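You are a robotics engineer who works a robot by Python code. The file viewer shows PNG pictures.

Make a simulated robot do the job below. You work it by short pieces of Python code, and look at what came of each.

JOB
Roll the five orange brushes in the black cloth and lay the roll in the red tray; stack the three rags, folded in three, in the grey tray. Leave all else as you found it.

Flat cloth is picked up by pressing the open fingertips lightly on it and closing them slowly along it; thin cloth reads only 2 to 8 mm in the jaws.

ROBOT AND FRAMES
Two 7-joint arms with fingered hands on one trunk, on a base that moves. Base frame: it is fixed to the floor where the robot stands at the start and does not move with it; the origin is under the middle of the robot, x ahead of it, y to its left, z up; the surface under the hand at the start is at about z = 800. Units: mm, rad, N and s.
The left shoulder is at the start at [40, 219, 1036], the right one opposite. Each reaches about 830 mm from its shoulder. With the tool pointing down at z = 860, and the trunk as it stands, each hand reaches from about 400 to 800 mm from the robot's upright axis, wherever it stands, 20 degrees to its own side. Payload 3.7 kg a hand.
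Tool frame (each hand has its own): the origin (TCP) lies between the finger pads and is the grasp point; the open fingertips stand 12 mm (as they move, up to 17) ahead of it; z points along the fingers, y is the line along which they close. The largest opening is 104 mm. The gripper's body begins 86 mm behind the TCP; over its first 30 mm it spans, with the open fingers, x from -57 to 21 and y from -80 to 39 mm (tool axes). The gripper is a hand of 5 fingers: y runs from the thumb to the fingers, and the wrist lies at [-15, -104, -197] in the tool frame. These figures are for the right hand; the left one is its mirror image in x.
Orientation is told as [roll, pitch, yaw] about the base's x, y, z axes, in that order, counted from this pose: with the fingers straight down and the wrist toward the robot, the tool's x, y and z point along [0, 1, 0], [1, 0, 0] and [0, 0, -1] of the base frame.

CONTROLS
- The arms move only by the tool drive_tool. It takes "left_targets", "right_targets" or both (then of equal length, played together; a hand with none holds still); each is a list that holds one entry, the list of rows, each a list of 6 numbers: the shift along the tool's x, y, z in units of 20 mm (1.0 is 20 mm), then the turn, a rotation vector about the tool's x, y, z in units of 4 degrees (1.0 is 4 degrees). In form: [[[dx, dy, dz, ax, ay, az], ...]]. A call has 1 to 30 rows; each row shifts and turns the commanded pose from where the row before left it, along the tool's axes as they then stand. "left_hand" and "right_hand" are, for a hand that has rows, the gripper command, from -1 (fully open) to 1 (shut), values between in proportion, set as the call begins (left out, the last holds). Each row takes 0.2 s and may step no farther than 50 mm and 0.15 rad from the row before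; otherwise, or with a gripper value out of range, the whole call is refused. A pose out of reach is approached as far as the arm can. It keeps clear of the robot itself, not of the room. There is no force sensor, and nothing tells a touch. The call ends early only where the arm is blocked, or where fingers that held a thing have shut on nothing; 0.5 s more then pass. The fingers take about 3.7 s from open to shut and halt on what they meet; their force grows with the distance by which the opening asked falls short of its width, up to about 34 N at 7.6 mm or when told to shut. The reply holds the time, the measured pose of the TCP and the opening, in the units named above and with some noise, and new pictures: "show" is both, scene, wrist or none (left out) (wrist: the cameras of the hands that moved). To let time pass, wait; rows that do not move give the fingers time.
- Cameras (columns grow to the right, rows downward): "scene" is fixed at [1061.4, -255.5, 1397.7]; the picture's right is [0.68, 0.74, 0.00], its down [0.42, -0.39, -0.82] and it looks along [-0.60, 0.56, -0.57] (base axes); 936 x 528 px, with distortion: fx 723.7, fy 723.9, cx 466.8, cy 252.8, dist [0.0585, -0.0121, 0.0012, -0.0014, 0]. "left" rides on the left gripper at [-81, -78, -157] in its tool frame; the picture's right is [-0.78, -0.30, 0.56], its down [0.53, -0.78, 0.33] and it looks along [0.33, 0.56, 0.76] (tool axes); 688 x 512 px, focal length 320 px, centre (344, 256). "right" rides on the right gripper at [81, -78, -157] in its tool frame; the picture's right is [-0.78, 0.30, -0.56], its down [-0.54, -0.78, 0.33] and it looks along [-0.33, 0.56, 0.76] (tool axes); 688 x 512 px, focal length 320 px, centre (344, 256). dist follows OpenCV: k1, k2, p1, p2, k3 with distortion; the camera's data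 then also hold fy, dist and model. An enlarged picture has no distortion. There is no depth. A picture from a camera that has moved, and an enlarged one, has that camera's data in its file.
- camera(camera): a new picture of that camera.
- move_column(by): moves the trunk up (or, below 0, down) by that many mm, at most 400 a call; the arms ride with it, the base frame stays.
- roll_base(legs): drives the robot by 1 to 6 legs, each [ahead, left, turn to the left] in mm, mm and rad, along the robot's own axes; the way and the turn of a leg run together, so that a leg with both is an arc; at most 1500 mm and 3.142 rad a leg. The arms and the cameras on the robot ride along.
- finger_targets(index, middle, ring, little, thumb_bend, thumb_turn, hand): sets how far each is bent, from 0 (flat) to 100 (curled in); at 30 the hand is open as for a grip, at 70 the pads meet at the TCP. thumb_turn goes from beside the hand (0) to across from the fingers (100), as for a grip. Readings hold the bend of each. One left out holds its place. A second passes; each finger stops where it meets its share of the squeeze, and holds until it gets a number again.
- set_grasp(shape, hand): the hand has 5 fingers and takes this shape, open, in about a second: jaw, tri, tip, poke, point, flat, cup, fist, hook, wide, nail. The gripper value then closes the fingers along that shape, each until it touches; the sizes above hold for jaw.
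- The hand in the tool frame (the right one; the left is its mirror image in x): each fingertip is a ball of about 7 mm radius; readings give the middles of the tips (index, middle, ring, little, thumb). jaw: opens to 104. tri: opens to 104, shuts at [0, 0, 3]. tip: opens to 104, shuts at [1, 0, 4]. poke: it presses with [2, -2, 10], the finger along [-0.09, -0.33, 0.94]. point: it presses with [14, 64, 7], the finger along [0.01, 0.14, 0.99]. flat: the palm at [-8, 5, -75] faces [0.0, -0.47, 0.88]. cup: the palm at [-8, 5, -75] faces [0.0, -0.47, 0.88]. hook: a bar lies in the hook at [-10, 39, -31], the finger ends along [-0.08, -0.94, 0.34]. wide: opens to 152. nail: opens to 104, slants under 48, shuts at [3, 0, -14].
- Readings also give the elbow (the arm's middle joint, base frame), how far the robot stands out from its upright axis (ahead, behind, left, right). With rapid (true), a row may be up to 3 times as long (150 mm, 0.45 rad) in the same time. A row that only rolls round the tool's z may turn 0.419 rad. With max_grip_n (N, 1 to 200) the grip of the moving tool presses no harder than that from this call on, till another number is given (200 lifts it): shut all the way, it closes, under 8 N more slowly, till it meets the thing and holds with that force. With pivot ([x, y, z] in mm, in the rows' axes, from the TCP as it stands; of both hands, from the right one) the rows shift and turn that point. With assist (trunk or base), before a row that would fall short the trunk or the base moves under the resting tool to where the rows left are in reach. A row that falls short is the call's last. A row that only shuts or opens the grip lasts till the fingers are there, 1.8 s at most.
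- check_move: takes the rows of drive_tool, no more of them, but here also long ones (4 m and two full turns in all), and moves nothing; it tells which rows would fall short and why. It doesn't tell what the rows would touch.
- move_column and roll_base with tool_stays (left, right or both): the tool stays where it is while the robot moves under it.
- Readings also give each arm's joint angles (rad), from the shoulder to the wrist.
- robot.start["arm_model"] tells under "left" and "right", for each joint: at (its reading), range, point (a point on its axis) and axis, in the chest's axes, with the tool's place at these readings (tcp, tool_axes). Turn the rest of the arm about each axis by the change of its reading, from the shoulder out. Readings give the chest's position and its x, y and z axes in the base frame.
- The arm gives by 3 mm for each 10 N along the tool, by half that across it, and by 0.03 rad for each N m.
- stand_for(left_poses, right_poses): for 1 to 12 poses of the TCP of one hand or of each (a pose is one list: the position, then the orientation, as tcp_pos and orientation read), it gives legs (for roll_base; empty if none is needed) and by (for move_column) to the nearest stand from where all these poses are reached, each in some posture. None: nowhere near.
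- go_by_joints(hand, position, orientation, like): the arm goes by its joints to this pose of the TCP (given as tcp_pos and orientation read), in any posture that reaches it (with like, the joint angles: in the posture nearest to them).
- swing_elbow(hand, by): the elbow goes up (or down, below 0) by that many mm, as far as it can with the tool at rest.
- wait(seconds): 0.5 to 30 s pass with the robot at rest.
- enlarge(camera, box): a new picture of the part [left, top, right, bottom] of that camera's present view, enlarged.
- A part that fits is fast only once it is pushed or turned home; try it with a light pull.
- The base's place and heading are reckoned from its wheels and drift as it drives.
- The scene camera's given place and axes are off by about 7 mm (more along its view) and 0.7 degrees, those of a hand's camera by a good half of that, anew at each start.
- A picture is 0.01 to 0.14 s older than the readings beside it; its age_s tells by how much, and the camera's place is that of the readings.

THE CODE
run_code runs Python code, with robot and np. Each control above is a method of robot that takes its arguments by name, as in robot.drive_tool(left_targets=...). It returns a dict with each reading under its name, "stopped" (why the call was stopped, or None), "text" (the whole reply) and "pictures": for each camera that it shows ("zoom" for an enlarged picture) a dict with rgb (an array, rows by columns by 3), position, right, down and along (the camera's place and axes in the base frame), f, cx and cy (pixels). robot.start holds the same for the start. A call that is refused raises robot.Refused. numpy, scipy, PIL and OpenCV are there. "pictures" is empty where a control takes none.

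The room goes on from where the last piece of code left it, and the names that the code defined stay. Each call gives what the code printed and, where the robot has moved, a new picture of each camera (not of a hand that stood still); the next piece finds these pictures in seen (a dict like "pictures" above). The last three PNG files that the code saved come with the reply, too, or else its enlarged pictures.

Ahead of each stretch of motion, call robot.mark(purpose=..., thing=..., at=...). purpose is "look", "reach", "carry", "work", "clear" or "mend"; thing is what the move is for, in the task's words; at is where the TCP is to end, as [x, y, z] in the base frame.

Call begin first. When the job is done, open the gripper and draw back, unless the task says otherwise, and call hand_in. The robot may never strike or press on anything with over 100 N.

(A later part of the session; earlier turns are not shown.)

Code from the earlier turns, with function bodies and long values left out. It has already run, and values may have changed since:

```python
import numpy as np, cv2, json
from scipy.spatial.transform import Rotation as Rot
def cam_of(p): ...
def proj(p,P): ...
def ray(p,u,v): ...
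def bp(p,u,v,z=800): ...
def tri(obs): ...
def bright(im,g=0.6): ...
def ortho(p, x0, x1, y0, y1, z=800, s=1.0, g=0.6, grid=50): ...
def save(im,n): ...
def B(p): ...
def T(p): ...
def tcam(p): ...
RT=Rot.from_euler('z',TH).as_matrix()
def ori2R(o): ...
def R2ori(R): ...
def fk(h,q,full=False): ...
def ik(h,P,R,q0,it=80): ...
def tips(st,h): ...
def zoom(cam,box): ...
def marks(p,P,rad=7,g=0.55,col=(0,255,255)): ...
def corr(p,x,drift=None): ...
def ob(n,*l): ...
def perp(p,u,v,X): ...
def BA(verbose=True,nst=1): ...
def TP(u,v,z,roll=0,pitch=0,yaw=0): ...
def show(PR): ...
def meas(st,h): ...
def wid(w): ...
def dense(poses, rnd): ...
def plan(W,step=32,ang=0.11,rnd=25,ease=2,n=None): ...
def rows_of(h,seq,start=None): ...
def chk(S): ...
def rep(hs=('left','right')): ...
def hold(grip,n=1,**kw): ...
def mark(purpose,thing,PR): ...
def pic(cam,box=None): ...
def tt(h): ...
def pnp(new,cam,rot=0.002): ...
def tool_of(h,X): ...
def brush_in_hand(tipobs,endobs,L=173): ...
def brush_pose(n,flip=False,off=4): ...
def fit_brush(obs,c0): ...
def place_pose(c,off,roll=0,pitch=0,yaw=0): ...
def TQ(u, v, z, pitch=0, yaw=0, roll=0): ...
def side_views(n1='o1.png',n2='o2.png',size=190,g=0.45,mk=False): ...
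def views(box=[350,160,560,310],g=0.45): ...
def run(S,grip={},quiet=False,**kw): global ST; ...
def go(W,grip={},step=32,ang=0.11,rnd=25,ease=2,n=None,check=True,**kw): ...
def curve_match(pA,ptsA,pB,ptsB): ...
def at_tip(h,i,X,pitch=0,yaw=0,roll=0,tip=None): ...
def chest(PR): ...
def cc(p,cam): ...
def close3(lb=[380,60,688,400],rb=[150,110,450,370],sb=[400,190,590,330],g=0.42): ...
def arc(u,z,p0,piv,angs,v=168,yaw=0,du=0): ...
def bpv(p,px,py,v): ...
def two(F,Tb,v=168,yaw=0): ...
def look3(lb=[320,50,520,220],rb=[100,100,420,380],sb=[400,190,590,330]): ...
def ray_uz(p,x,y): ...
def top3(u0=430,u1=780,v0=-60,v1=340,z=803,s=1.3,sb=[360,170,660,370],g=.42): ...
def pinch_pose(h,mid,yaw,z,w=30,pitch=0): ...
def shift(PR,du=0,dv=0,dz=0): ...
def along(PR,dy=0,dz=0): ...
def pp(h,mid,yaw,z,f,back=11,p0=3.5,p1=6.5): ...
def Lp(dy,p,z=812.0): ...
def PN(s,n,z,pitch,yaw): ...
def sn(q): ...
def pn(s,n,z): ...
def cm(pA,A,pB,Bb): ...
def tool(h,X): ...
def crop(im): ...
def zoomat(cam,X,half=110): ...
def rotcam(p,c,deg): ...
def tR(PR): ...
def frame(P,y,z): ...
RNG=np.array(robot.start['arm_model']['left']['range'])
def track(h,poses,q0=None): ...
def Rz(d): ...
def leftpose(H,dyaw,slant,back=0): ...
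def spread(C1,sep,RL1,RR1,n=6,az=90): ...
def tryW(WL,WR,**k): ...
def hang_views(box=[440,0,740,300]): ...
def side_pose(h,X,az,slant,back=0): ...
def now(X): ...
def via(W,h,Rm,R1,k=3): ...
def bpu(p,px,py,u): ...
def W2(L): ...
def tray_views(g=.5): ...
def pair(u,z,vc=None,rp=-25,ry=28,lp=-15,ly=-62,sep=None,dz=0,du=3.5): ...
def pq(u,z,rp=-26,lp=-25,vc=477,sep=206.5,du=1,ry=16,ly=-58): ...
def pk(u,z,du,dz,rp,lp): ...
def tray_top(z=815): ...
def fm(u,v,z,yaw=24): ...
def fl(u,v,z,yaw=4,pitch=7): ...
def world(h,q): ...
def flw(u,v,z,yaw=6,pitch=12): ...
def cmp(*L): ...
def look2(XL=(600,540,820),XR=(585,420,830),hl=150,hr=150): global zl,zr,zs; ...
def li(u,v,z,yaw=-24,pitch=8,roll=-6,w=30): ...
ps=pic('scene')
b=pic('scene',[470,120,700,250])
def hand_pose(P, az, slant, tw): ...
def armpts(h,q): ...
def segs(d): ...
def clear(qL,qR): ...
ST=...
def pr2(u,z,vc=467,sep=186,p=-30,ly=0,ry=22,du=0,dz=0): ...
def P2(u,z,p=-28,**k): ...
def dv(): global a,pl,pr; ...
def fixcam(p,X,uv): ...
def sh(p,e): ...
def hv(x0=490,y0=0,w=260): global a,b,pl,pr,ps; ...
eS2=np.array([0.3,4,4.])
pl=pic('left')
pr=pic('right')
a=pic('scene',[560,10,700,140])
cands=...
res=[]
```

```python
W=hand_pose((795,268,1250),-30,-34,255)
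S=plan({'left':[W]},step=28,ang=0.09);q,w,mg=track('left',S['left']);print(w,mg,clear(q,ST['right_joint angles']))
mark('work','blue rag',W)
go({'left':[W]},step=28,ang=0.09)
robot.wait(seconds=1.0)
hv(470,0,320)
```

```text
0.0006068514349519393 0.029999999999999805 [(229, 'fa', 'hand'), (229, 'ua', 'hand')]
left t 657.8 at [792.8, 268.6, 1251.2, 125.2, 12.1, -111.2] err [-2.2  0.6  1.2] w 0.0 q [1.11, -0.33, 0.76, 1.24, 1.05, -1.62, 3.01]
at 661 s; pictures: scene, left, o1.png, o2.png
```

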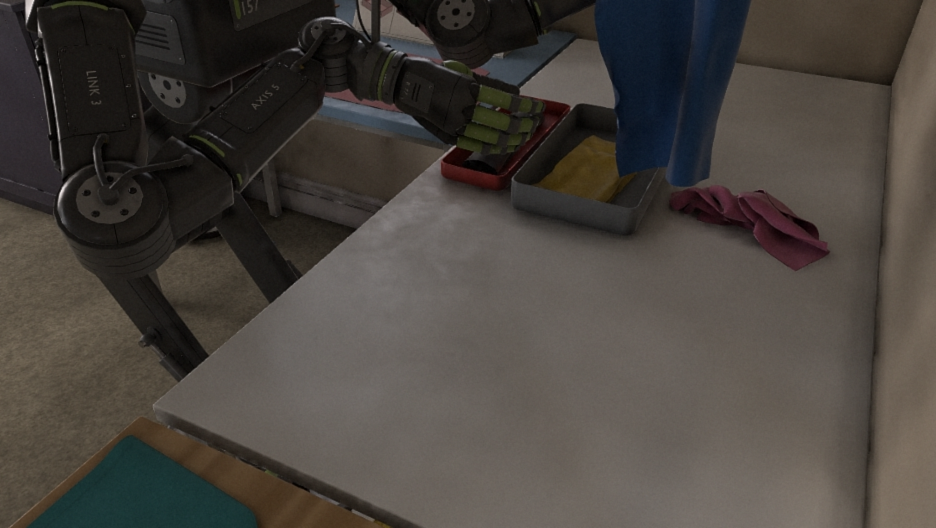

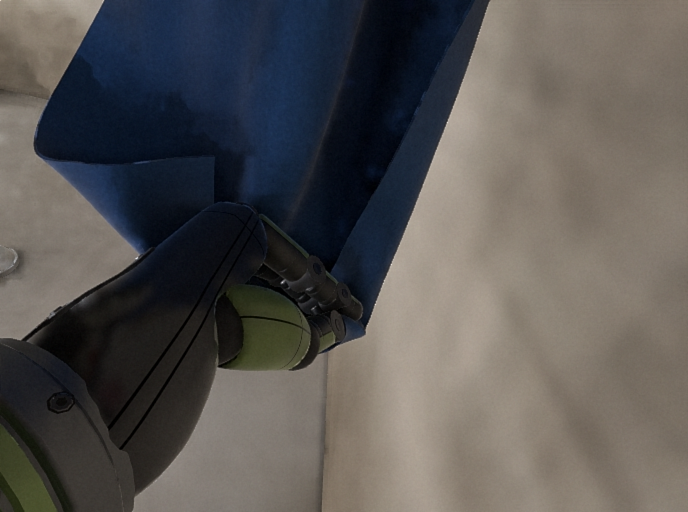

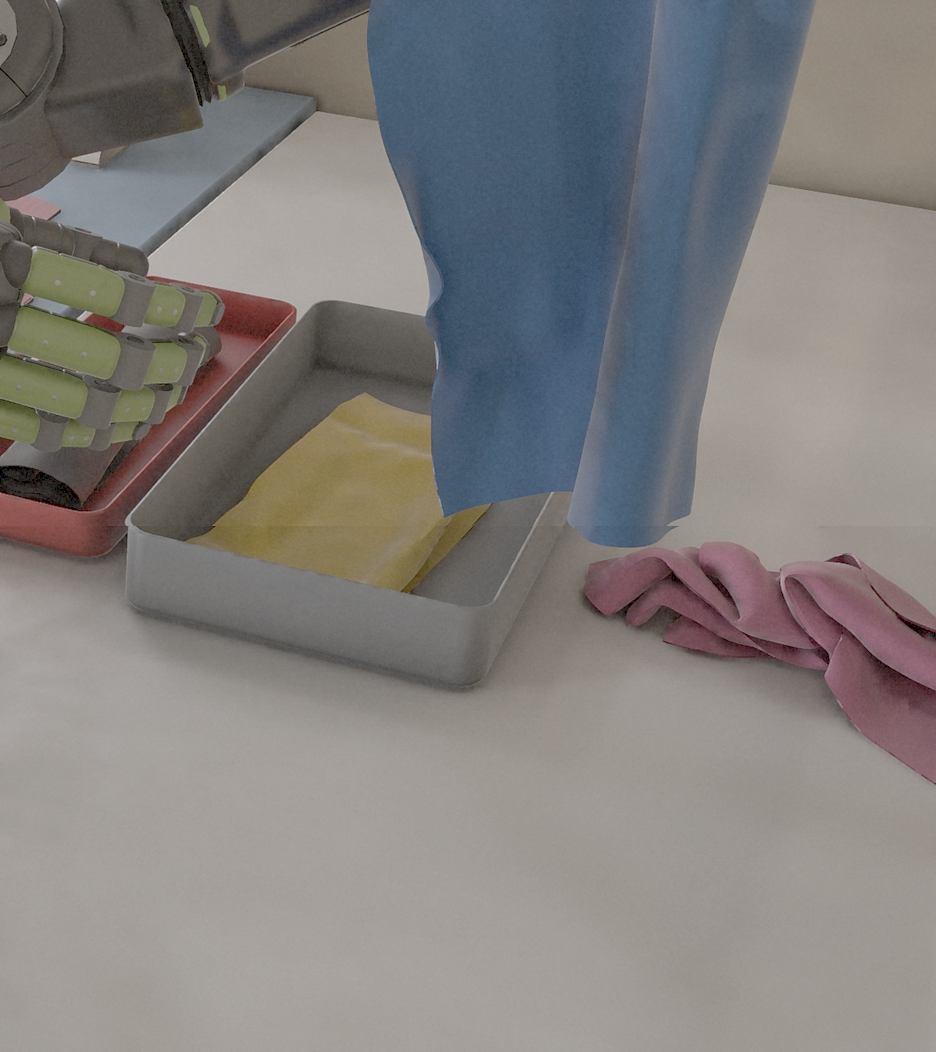

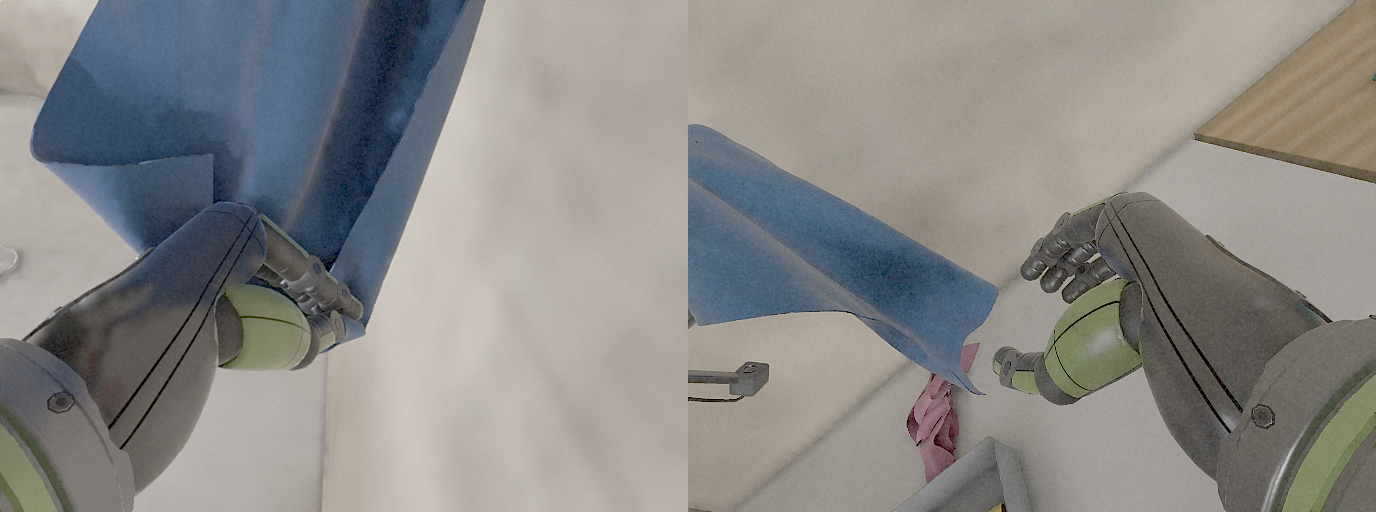

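```python
print('camL',T(pl['position']),'camR',T(pr['position']))
X,e=tri([(pl,33,148),(sh(a,eS2),367,35)]);print('hinge',T(X),e)
for nm,uv in dict(corner=(213,155),mid=(130,163),hinge=(33,148),up=(140,250)).items():
    o,d=ray(pl,*uv);print(nm,[T(o+d*s).round().tolist() for s in (80,110,140,170,200)])
G=meas(ST,'left')[0]
o,d=ray(pl,213,155);print([ (s,round(np.linalg.norm(o+d*s-G))) for s in (60,80,110,140,170,200)])
X,e=tri([(pr,983-688,394),(sh(a,eS2),443,517)]);print('bottom',T(X),e)
z1=pic('left',[0,60,400,358]);save(bright(z1['rgb'],.45),'o1.png')
z2=pic('right',[0,100,400,398]);save(bright(z2['rgb'],.45),'o2.png')
```

```text
camL [ 849.93044405  116.4214883  1113.87335259] camR [ 464.00789006  -81.34554735 1189.67888401]
hinge [ 700.66562509   28.20796004 1161.59629203] [21.3, 21.3]
corner [[805.0, 57.0, 1144.0], [789.0, 35.0, 1155.0], [772.0, 13.0, 1166.0], [755.0, -10.0, 1178.0], [739.0, -32.0, 1189.0]]
mid [[795.0, 69.0, 1147.0], [774.0, 51.0, 1159.0], [753.0, 33.0, 1171.0], [733.0, 15.0, 1183.0], [712.0, -3.0, 1195.0]]
hinge [[786.0, 79.0, 1144.0], [762.0, 65.0, 1155.0], [738.0, 51.0, 1167.0], [714.0, 38.0, 1178.0], [690.0, 24.0, 1189.0]]
up [[801.0, 75.0, 1162.0], [783.0, 59.0, 1180.0], [765.0, 44.0, 1198.0], [746.0, 28.0, 1216.0], [728.0, 13.0, 1234.0]]
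[(60, 229), (80, 237), (110, 253), (140, 270), (170, 290), (200, 312)]
bottom [754.75023273  11.23832601 932.54757303] [5.4, 5.4]
at 661 s; pictures: o1.png, o2.png
```

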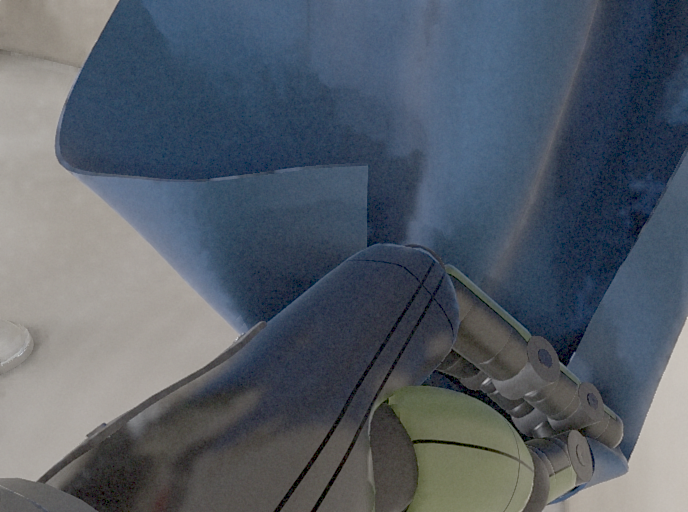

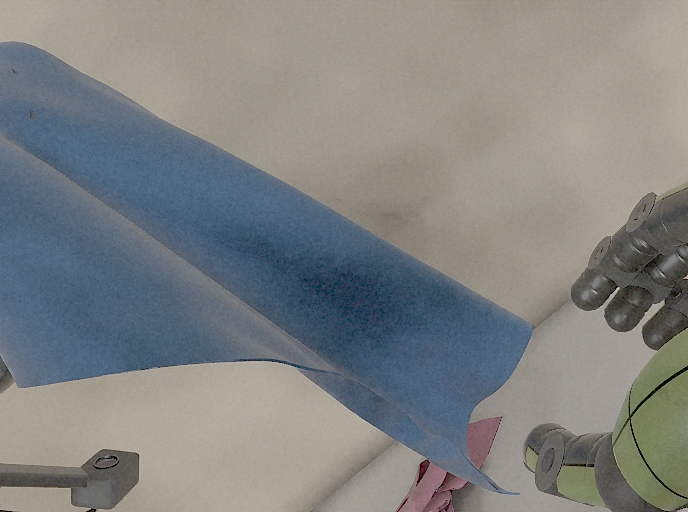

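```python
print('camL',pl['position'],'camR',pr['position'])
G=T(meas(ST,'left')[0])
for nm,uv in dict(corner=(213,155),mid=(130,163),hinge=(33,148),up=(140,250)).items():
    o,d=ray(pl,*uv);print(nm,[(np.round(o+d*s).tolist(),round(np.linalg.norm(o+d*s-G))) for s in (80,110,140,170,200)])
X,e=tri([(z1,367,165),(z2,20,387)]);print('corner?',X,e)
X,e=tri([(z1,58,160),(z2,20,387)]);print('hinge?',X,e)
X,e=tri([(z1,58,160),(sh(a,eS2),367,35)]);print('hinge?',X,e)
X,e=tri([(z2,518,493),(sh(a,eS2),443,517)]);print('bottom',X,e)
```

```text
camL [ 758.85487234  400.09374575 1113.87335259] camR [ 463.84660604   82.26023449 1189.67888401]
corner [([737.0, 329.0, 1144.0], 135), ([729.0, 303.0, 1155.0], 120), ([721.0, 276.0, 1166.0], 111), ([713.0, 249.0, 1178.0], 110), ([705.0, 223.0, 1189.0], 117)]
mid [([723.0, 336.0, 1147.0], 143), ([710.0, 312.0, 1159.0], 132), ([697.0, 288.0, 1171.0], 127), ([683.0, 264.0, 1183.0], 129), ([670.0, 241.0, 1195.0], 138)]
hinge [([711.0, 343.0, 1144.0], 154), ([693.0, 322.0, 1155.0], 148), ([676.0, 301.0, 1167.0], 148), ([658.0, 279.0, 1178.0], 154), ([640.0, 258.0, 1189.0], 165)]
up [([727.0, 344.0, 1162.0], 134), ([715.0, 323.0, 1180.0], 119), ([704.0, 303.0, 1198.0], 109), ([692.0, 282.0, 1216.0], 108), ([680.0, 261.0, 1234.0], 115)]
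corner? [ 726.77382026  339.51433754 1161.76717601] [23.1, 23.1]
hinge? [ 653.77990645  279.5483006  1181.50680668] [3.0, 3.0]
hinge? [ 649.04836353  267.04404687 1162.2285889 ] [22.2, 22.2]
bottom [706.83960501 258.17483978 936.01154329] [3.2, 3.2]
at 661 s; pictures: none, as the robot has not moved
```

```python
z1=pic('left',[270,220,430,339+20]);save(bright(z1['rgb'],.35),'o1.png')
z2=pic('left',[230,0,560,246]);save(bright(z2['rgb'],.35),'o2.png')
tp=tt('left');print(tp)
P,R=meas(ST,'left');Rt=RT.T@R
ax=[T(P)+Rt@np.array(x) for x in [(0,0,0),(-20,0,0),(-40,0,0),(20,0,0),(40,0,0),(0,0,20),(0,0,40),(0,20,0),(0,-20,0)]]
print(proj(pl,ax).round(), proj(pl,[T(P)+[0,0,-50],T(P)+[0,0,-100],T(P)+[0,0,-150]]).round())
full=pic('left');save(marks(full,tp,g=.35),'o3.png')
```

```text
[[ 799.86072412  264.6986822  1247.87521615]
 [ 789.14654634  261.07614697 1261.21214358]
 [ 775.14928131  269.27813008 1273.99040812]
 [ 758.10276776  273.61943137 1277.21057561]
 [ 792.84452153  269.77654694 1254.8169876 ]]
[[341. 317.]
 [368. 300.]
 [397. 282.]
 [316. 333.]
 [292. 348.]
 [358. 323.]
 [374. 328.]
 [331. 289.]
 [351. 349.]] [[364. 250.]
 [398. 154.]
 [450.   5.]]
at 661 s; pictures: o1.png, o2.png, o3.png
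```

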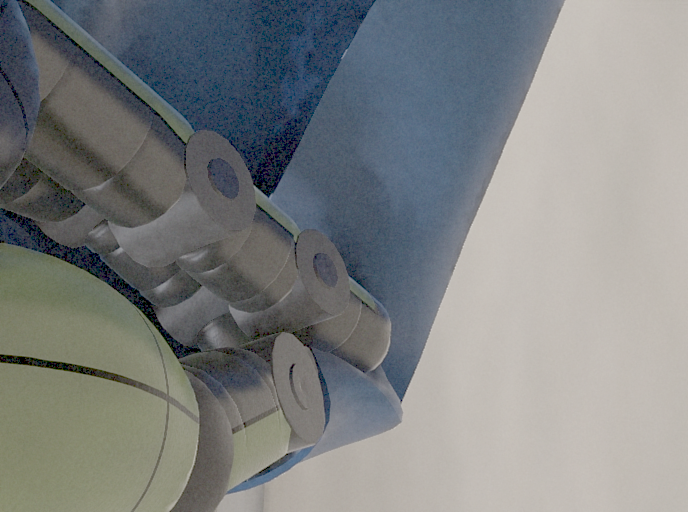

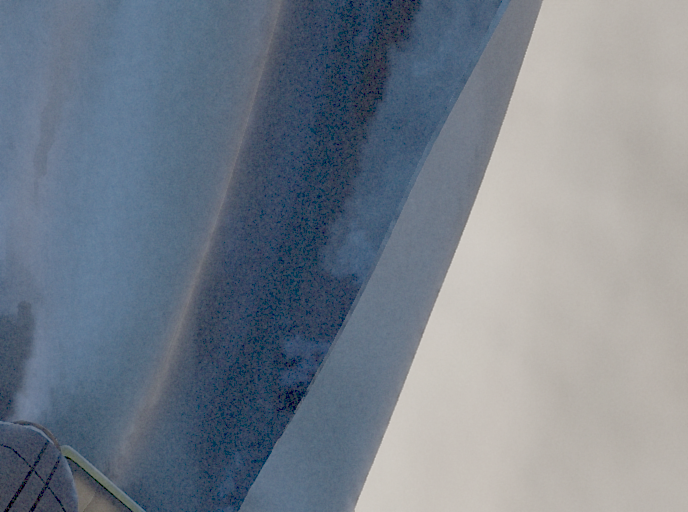

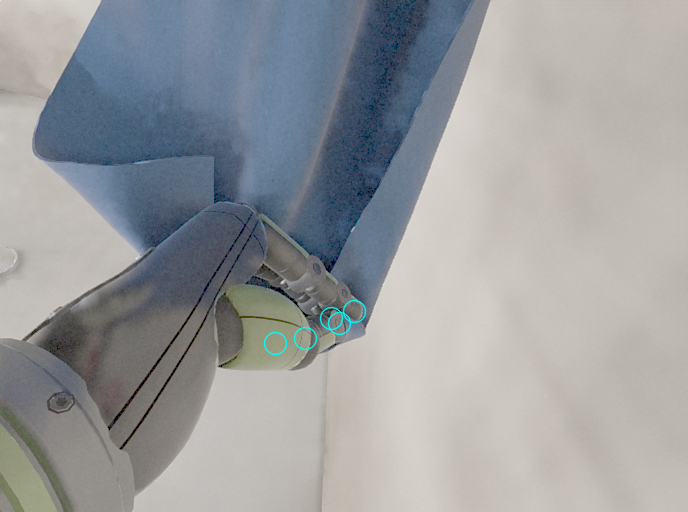

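```python
def azy(PR):
    y=(RT.T@PR[1])[:,1];return round(np.degrees(np.arctan2(y[1],y[0])))
for end in [((735,270,1240),-10,50,45),((720,270,1240),-20,55,55),((720,270,1240),-25,55,70),((700,260,1240),-30,60,70),((700,260,1240),-30,60,90),((720,270,1240),-25,50,90),((720,270,1240),-25,55,30)]:
    W=[hand_pose((760,270,1245),-24,-4,180),hand_pose((740,270,1245),-24,25,125),hand_pose(*end)]
    S=plan({'left':W},ang=0.12);t=chk(S)['text'];q,w,mg=track('left',S['left'])
    print(end,azy(W[-1]),len(S['left']),t[:130].replace('\n',' | '),np.round(q,2),round(w,2),clear(q,ST['right_joint angles'])[0])
```

```text
((735, 270, 1240), -10, 50, 45) 43 35 every row is in reach | left fingertips at the last pose, as now bent (base frame): [[604.0, 502.0, 1242.0], [595.0, 516.0, 1234.0], [ 1.74  0.44 -1.32  1.73  0.52 -1.73  1.82] 0.0 (227, 'fa', 'cam')
((720, 270, 1240), -20, 55, 55) 40 34 every row is in reach | left fingertips at the last pose, as now bent (base frame): [[589.0, 497.0, 1241.0], [581.0, 510.0, 1233.0], [ 1.71  0.45 -1.21  1.73  0.64 -1.75  1.78] 0.0 (252, 'fa', 'cam')
((720, 270, 1240), -25, 55, 70) 48 33 every row is in reach | left fingertips at the last pose, as now bent (base frame): [[590.0, 498.0, 1241.0], [580.0, 508.0, 1231.0], [ 1.7   0.41 -1.16  1.66  0.68 -1.84  1.9 ] 0.0 (259, 'fa', 'cam')
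((700, 260, 1240), -30, 60, 70) 43 33 every row is in reach | left fingertips at the last pose, as now bent (base frame): [[574.0, 482.0, 1241.0], [565.0, 493.0, 1232.0], [ 1.72  0.4  -1.13  1.67  0.77 -1.87  1.82] 0.0 (262, 'hand', 'cam')
((700, 260, 1240), -30, 60, 90) 60 31 every row is in reach | left fingertips at the last pose, as now bent (base frame): [[575.0, 484.0, 1241.0], [562.0, 490.0, 1230.0], [ 1.83  0.32 -1.23  1.51  0.92 -1.98  2.13] 0.0 (266, 'hand', 'cam')
((720, 270, 1240), -25, 50, 90) 65 30 every row is in reach | left fingertips at the last pose, as now bent (base frame): [[589.0, 501.0, 1242.0], [578.0, 506.0, 1229.0], [ 1.71  0.33 -1.14  1.57  0.7  -1.97  2.22] 0.0 (258, 'fa', 'cam')
((720, 270, 1240), -25, 55, 30) 10 38 every row is in reach | left fingertips at the last pose, as now bent (base frame): [[588.0, 494.0, 1240.0], [586.0, 511.0, 1236.0], [ 1.67  0.64 -1.2   1.84  0.71 -1.35  1.36] 0.0 (237, 'cam', 'cam')
at 661 s; pictures: scene
```

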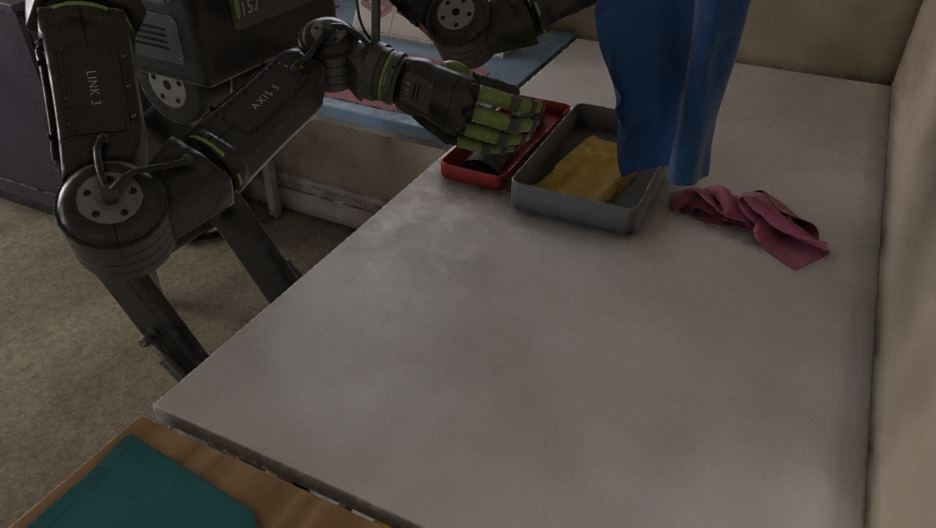

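```python
W=[hand_pose((765,262,1255),-24,-4,180),hand_pose((740,252,1262),-24,26,120),hand_pose((720,245,1265),-25,55,60)]
mark('mend','blue rag',W[-1])
go({'left':W},ang=0.12)
robot.wait(seconds=1.5)
hv(470,0,320)
```

```text
left t 669.1 at [716.8, 244.8, 1265.6, -31.8, -16.6, 40.0] err [-3.2 -0.2  0.6] w 0.0 q [1.7, 0.35, -1.09, 1.65, 0.62, -1.81, 1.73]
at 672 s; pictures: scene, left, o1.png, o2.png
```

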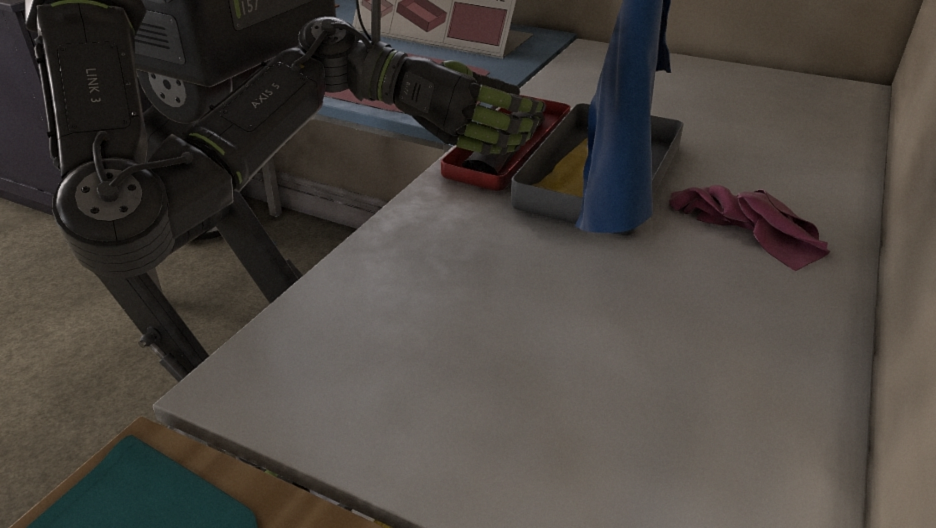

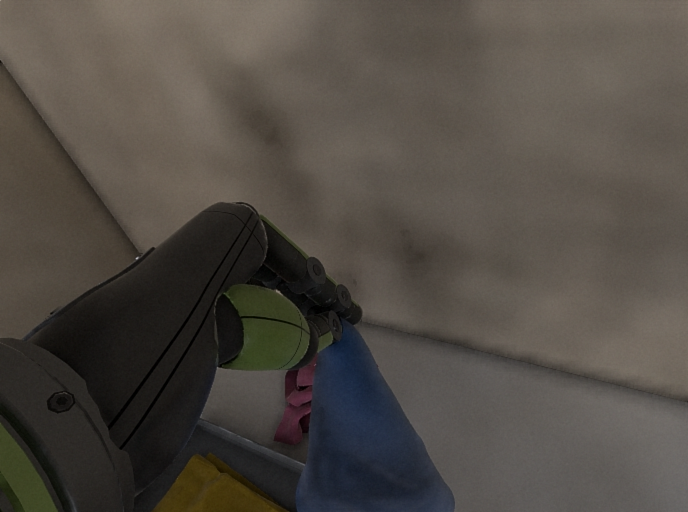

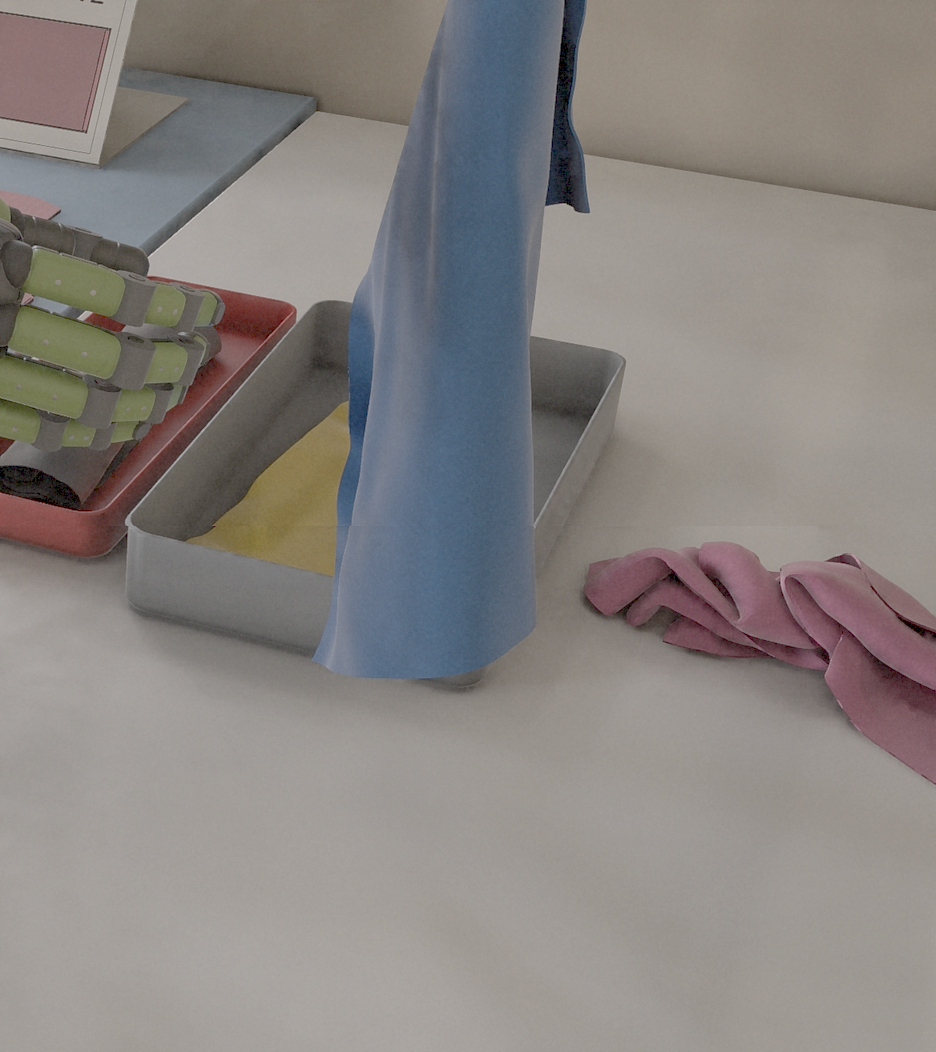

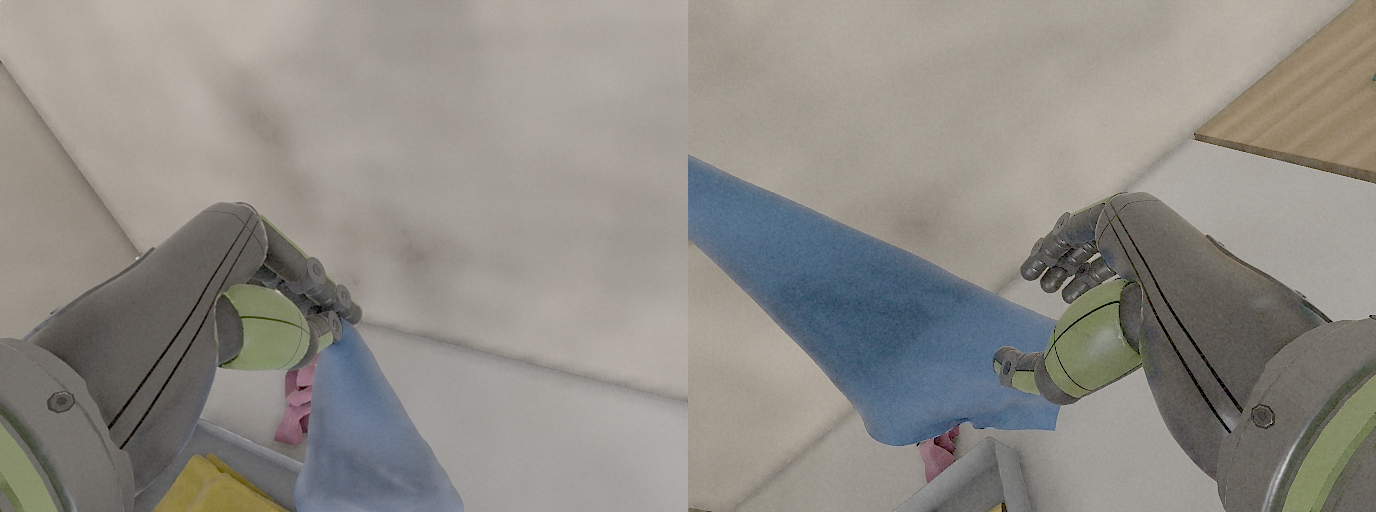

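```python
z1=pic('left',[270,280,430,399]);z2=pic('scene',[630,0,730,56]);z3=pic('scene',[630,45,730,101]);z4=pic('right',[0,120,400,460])
save(bright(z1['rgb'],.4),'o1.png');save(np.vstack([bright(z2['rgb'],.35),bright(z3['rgb'],.35)]),'o2.png');save(bright(z4['rgb'],.45),'o3.png')
G=T(meas(ST,'left')[0])
for v in (220,250,280,310):
    X=bpv(sh(a,eS2),590,212,v);print(v,X.round(),round(np.linalg.norm(X-G)))
print('D',tri([(pr,1056-688,430),(sh(b,eS2),313,659-528)]))
print('hinge',tri([(pr,880-688,440),(sh(a,eS2),352,305)]))
print(pl['position'],pr['position'])
```

```text
220 [ 754.  220. 1099.] 173
250 [ 749.  250. 1088.] 181
280 [ 743.  280. 1077.] 194
310 [ 737.  310. 1066.] 211
D (array([662.28623029, 230.26848905, 863.52849155]), [4.4, 4.4])
hinge (array([ 642.28755235,  303.69611686, 1020.11659828]), [14.0, 14.0])
[ 613.2687726   172.10191085 1413.39600039] [ 463.88920925   82.66893943 1189.67917205]
at 672 s; pictures: o1.png, o2.png, o3.png
```

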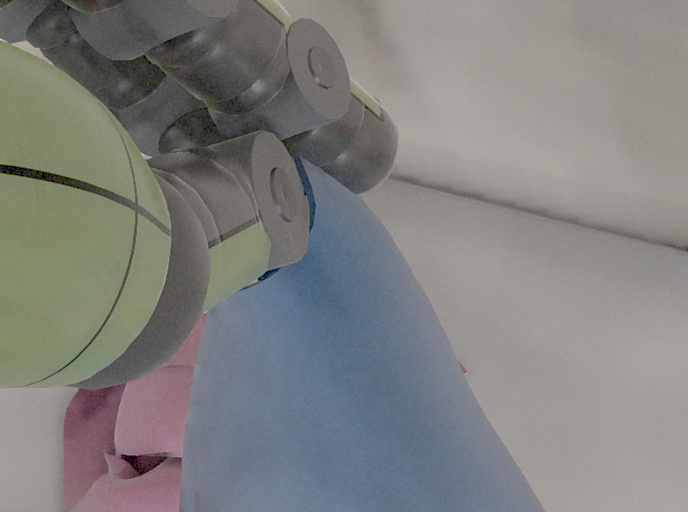

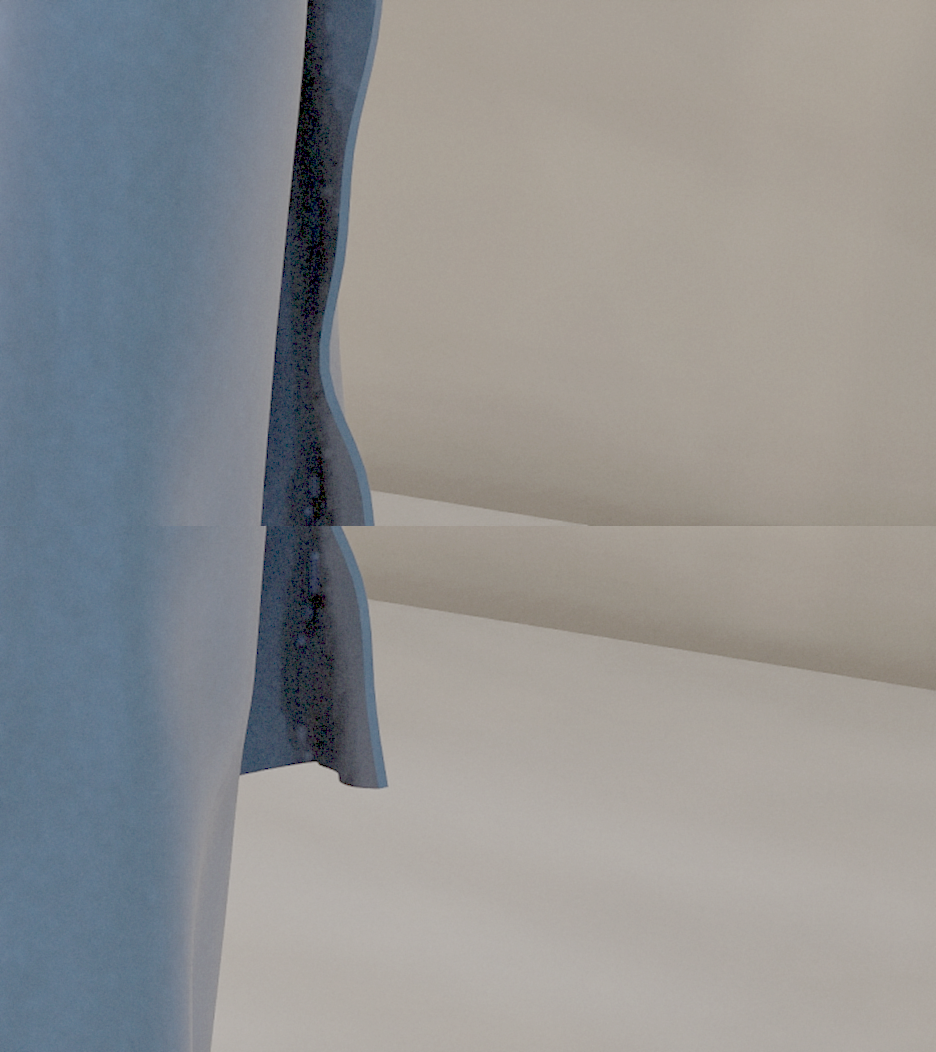

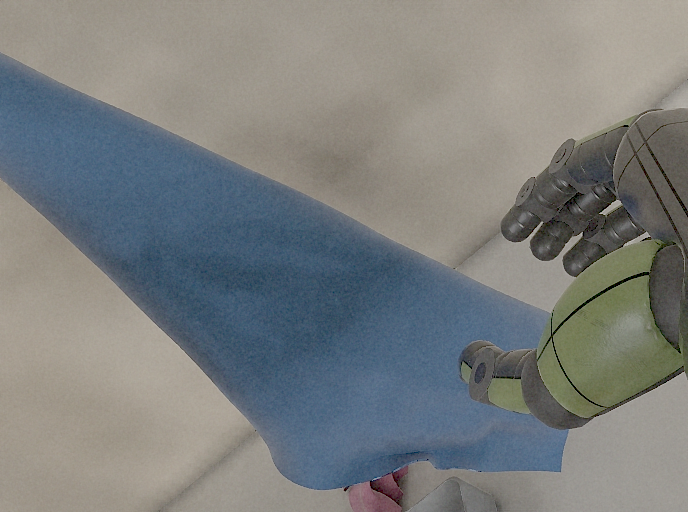

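```python
ims=[pic('left',[305,295,385,355])['rgb'].astype(float) for _ in range(6)]
im=np.mean(ims,0).astype(np.uint8);save(cv2.resize(bright(im,.33),None,fx=1.5,fy=1.5),'o1.png')
print(ST['left_opening'] if 'left_opening' in ST else [k for k in ST if 'left' in k]); print(ST['left_fingertips'])
```

```text
['left_tcp_pos', 'left_orientation', 'left_width', 'left_shape', 'left_bend', 'left_fingertips', 'left_joint angles', 'left_elbow', "left joints allow a turn about the tool's z of", 'trunk travel left (down, up)']
[[-6.9, 0.1, 3.3], [13.3, 5.4, 6.2], [28.8, 0.8, -0.1], [41.8, 2.2, -12.3], [4.3, -1.1, 2.0]]
at 672 s; pictures: o1.png
```

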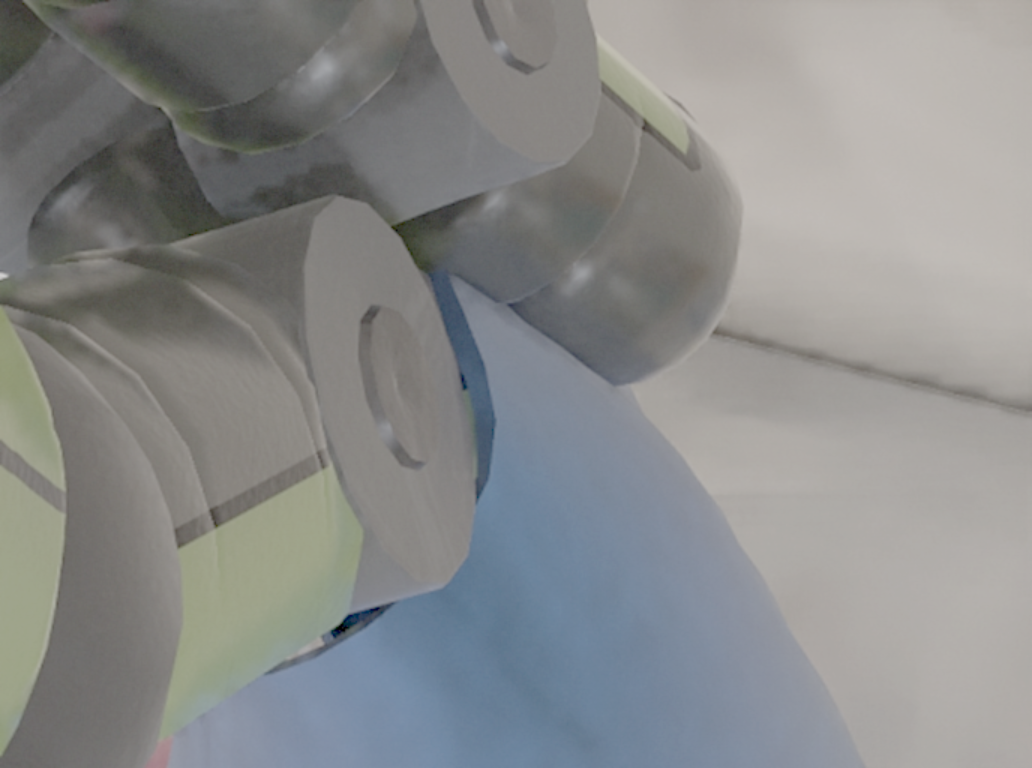

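```python
print(ST['trunk travel left (down, up)'],ST['chest position'],T(ST['chest position']))
def PL(X,ya,p,ta=0):
    a=np.radians(ta);ax=np.array([np.sin(a),-np.cos(a),0.]);Q=Rot.from_rotvec(ax*np.radians(p)).as_matrix()
    return frame(np.array(X,float),Q@np.array([np.cos(np.radians(ya)),np.sin(np.radians(ya)),0]),Q@np.array([0,0,-1.]))
print(show(PL((690,366,1198),-22,35)),show(TP(690,366,1198,0,-35,-22)))
path=[(674,1218),(680,1182),(660,1161),(625,1134),(590,1098),(560,1068),(560,1040),(585,1024),(622,990),(654,958),(654,934),(642,914),(614,884),(590,857),(575,838),(567,829)]
for ya in (-110,-130,-150):
  for p,ta in [(30,0),(40,0),(40,-30),(50,0),(50,20)]:
    W=[PL((720,245,1265),-45,35,-10),PL((700,366,1230),ya,p,ta)]+[PL((u,570,z),ya,max(12,min(p,12+(z-829)*.15)),ta) for u,z in path]
    S=plan({'left':W});q=np.array(ST['left_joint angles']);out=[];worst=0;Q=[]
    for P in S['left']:
        q,e=ik('left',*chest(P),q);worst=max(worst,e);Q.append(q)
    Q=np.array(Q)
    print(ya,p,ta,round(worst,2),Q.min(0).round(2),Q.max(0).round(2),chk(S)['text'][:110].replace('\n',' '))
```

```text
[-434.0, 38.0] [53.7, 207.3, 1196.5] [ 121.36226945  176.43179859 1196.5       ]
[690.0, 366.0, 1198.0, 14.7, -32.1, -26.3] [690.0, 366.0, 1198.0, -0.0, -35.0, -22.0]
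-110 30 0 0.0 [ 1.01  0.36 -1.3   0.88  0.63 -1.85 -2.08] [ 1.8   1.44 -1.06  1.75  2.09 -0.99  1.69] every row is in reach left fingertips at the last pose, as now bent (base frame): [[331.0, 728.0, 823.0], [351
-110 40 0 0.0 [ 1.04  0.36 -1.34  1.12  0.63 -1.78 -2.09] [ 1.75  1.56 -1.05  1.79  2.13 -0.99  1.69] every row is in reach left fingertips at the last pose, as now bent (base frame): [[331.0, 728.0, 823.0], [352
-110 40 -30 0.0 [ 0.92  0.36 -1.17  0.75  0.63 -1.84 -2.25] [ 1.72  1.47 -0.86  1.77  2.48 -0.92  1.69] every row is in reach left fingertips at the last pose, as now bent (base frame): [[332.0, 727.0, 823.0], [352
-110 50 0 0.0 [ 1.05  0.36 -1.35  1.21  0.63 -1.78 -2.09] [ 1.73  1.62 -1.04  1.84  2.16 -0.98  1.69] every row is in reach left fingertips at the last pose, as now bent (base frame): [[331.0, 728.0, 823.0], [352
-110 50 20 0.0 [ 1.15  0.36 -1.49  1.28  0.63 -1.78 -2.  ] [ 1.85  1.56 -1.1   1.99  2.05 -1.01  1.69] every row is in reach left fingertips at the last pose, as now bent (base frame): [[331.0, 728.0, 823.0], [351
-130 30 0 0.0 [ 1.2   0.36 -1.54  0.72  0.63 -1.98 -2.32] [ 1.93  1.36 -1.09  1.75  2.03 -0.99  1.69] every row is in reach left fingertips at the last pose, as now bent (base frame): [[332.0, 730.0, 823.0], [349
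-130 40 0 0.0 [ 1.11  0.36 -1.38  1.02  0.63 -1.85 -2.31] [ 1.81  1.47 -1.1   1.77  1.98 -0.99  1.69] every row is in reach left fingertips at the last pose, as now bent (base frame): [[331.0, 730.0, 823.0], [349
-130 40 -30 0.0 [ 1.17  0.36 -1.49  0.58  0.63 -1.98 -2.55] [ 1.85  1.41 -0.99  1.77  2.34 -0.93  1.69] every row is in reach left fingertips at the last pose, as now bent (base frame): [[332.0, 730.0, 823.0], [349
-130 50 0 0.0 [ 1.12  0.36 -1.4   1.15  0.63 -1.78 -2.31] [ 1.79  1.53 -1.1   1.84  1.98 -0.99  1.69] every row is in reach left fingertips at the last pose, as now bent (base frame): [[331.0, 730.0, 823.0], [348
-130 50 20 0.0 [ 1.2   0.36 -1.52  1.21  0.63 -1.78 -2.22] [ 1.9   1.44 -1.1   1.96  1.94 -1.01  1.69] every row is in reach left fingertips at the last pose, as now bent (base frame): [[331.0, 730.0, 824.0], [349
-150 30 0 2.35 [ 1.3  -0.28 -2.54  0.06 -2.46 -1.98  1.75] [ 2.36  0.58  2.54  1.63  2.83 -1.12  2.97] left hand would fall short: row 8, 9, 10, 11, 12, 13, 14, 15, 16, 17, 18, 19, 20, 21, 22, 23, 24, 25, 26, 27, 
-150 40 0 1.92 [ 1.31 -0.27 -2.54  0.06  0.6  -1.98  1.75] [ 2.09  0.56 -1.06  1.63  2.83 -0.65  2.97] left hand would fall short: row 7, 8, 9, 10, 11, 12, 13, 14, 15, 16, 17, 18, 19, 20, 21, 22, 23, 24, 25, 26, 2
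-150 40 -30 2.38 [ 1.27 -0.19 -2.54  0.06 -2.23 -1.98  1.75] [ 2.31  0.58  2.54  1.63  2.83 -1.08  2.97] left hand would fall short: row 8, 9, 10, 11, 12, 13, 14, 15, 16, 17, 18, 19, 20, 21, 22, 23, 24, 25, 26, 27, 
-150 50 0 2.09 [ 1.28 -0.31 -1.39  0.06 -2.34 -1.98  1.75] [ 2.09  0.56  2.54  1.63  1.35 -1.18  2.97] left hand would fall short: row 7, 8, 9, 10, 11, 12, 13, 14, 15, 16, 17, 18, 19, 20, 21, 22, 23, 24, 25, 26, 2
-150 50 20 2.1 [ 1.26 -0.37 -1.46  0.06 -2.59 -1.98  1.75] [ 2.09  0.5   2.54  1.63  1.28 -1.07  2.97] left hand would fall short: row 6, 7, 8, 9, 10, 11, 12, 13, 14, 15, 16, 17, 18, 19, 20, 21, 22, 23, 24, 25, 26
at 672 s; pictures: scene
```

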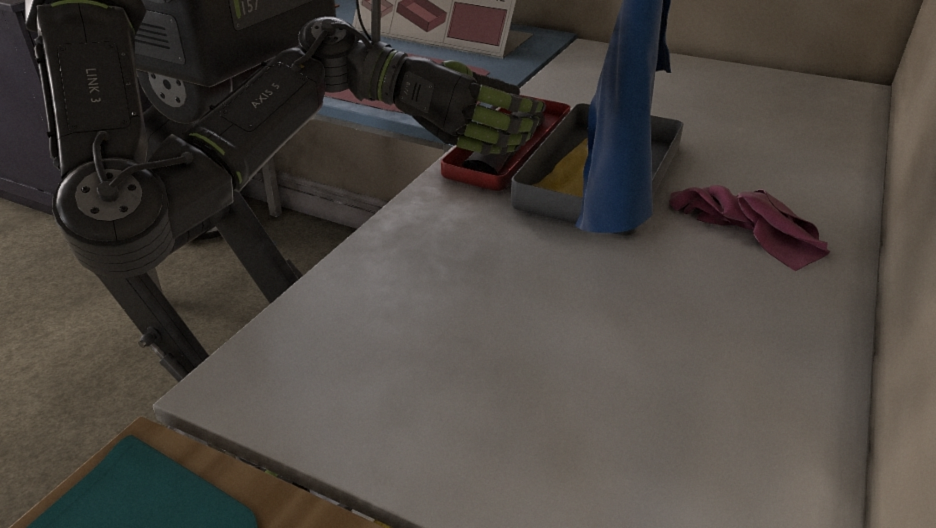

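```python
W=[PL((720,245,1265),-55,36,-15)]
S=plan({'left':W},ang=0.11);q,w,mg=track('left',S['left']);print(w,mg,clear(q,ST['right_joint angles']))
mark('work','blue rag',W[-1])
go({'left':W},ang=0.11)
robot.wait(seconds=1.5)
hv(500,0,260)
```

```text
0.0008393363425165213 0.2281493753092254 [(252, 'cam', 'cam'), (303, 'cam', 'hand')]
left t 676.4 at [716.6, 245.4, 1265.2, 25.0, -27.4, -61.0] err [-3.4  0.4  0.2] w 0.0 q [1.71, 0.66, -1.15, 1.62, 1.34, -0.93, -0.05]
at 680 s; pictures: scene, left, o1.png, o2.png
```

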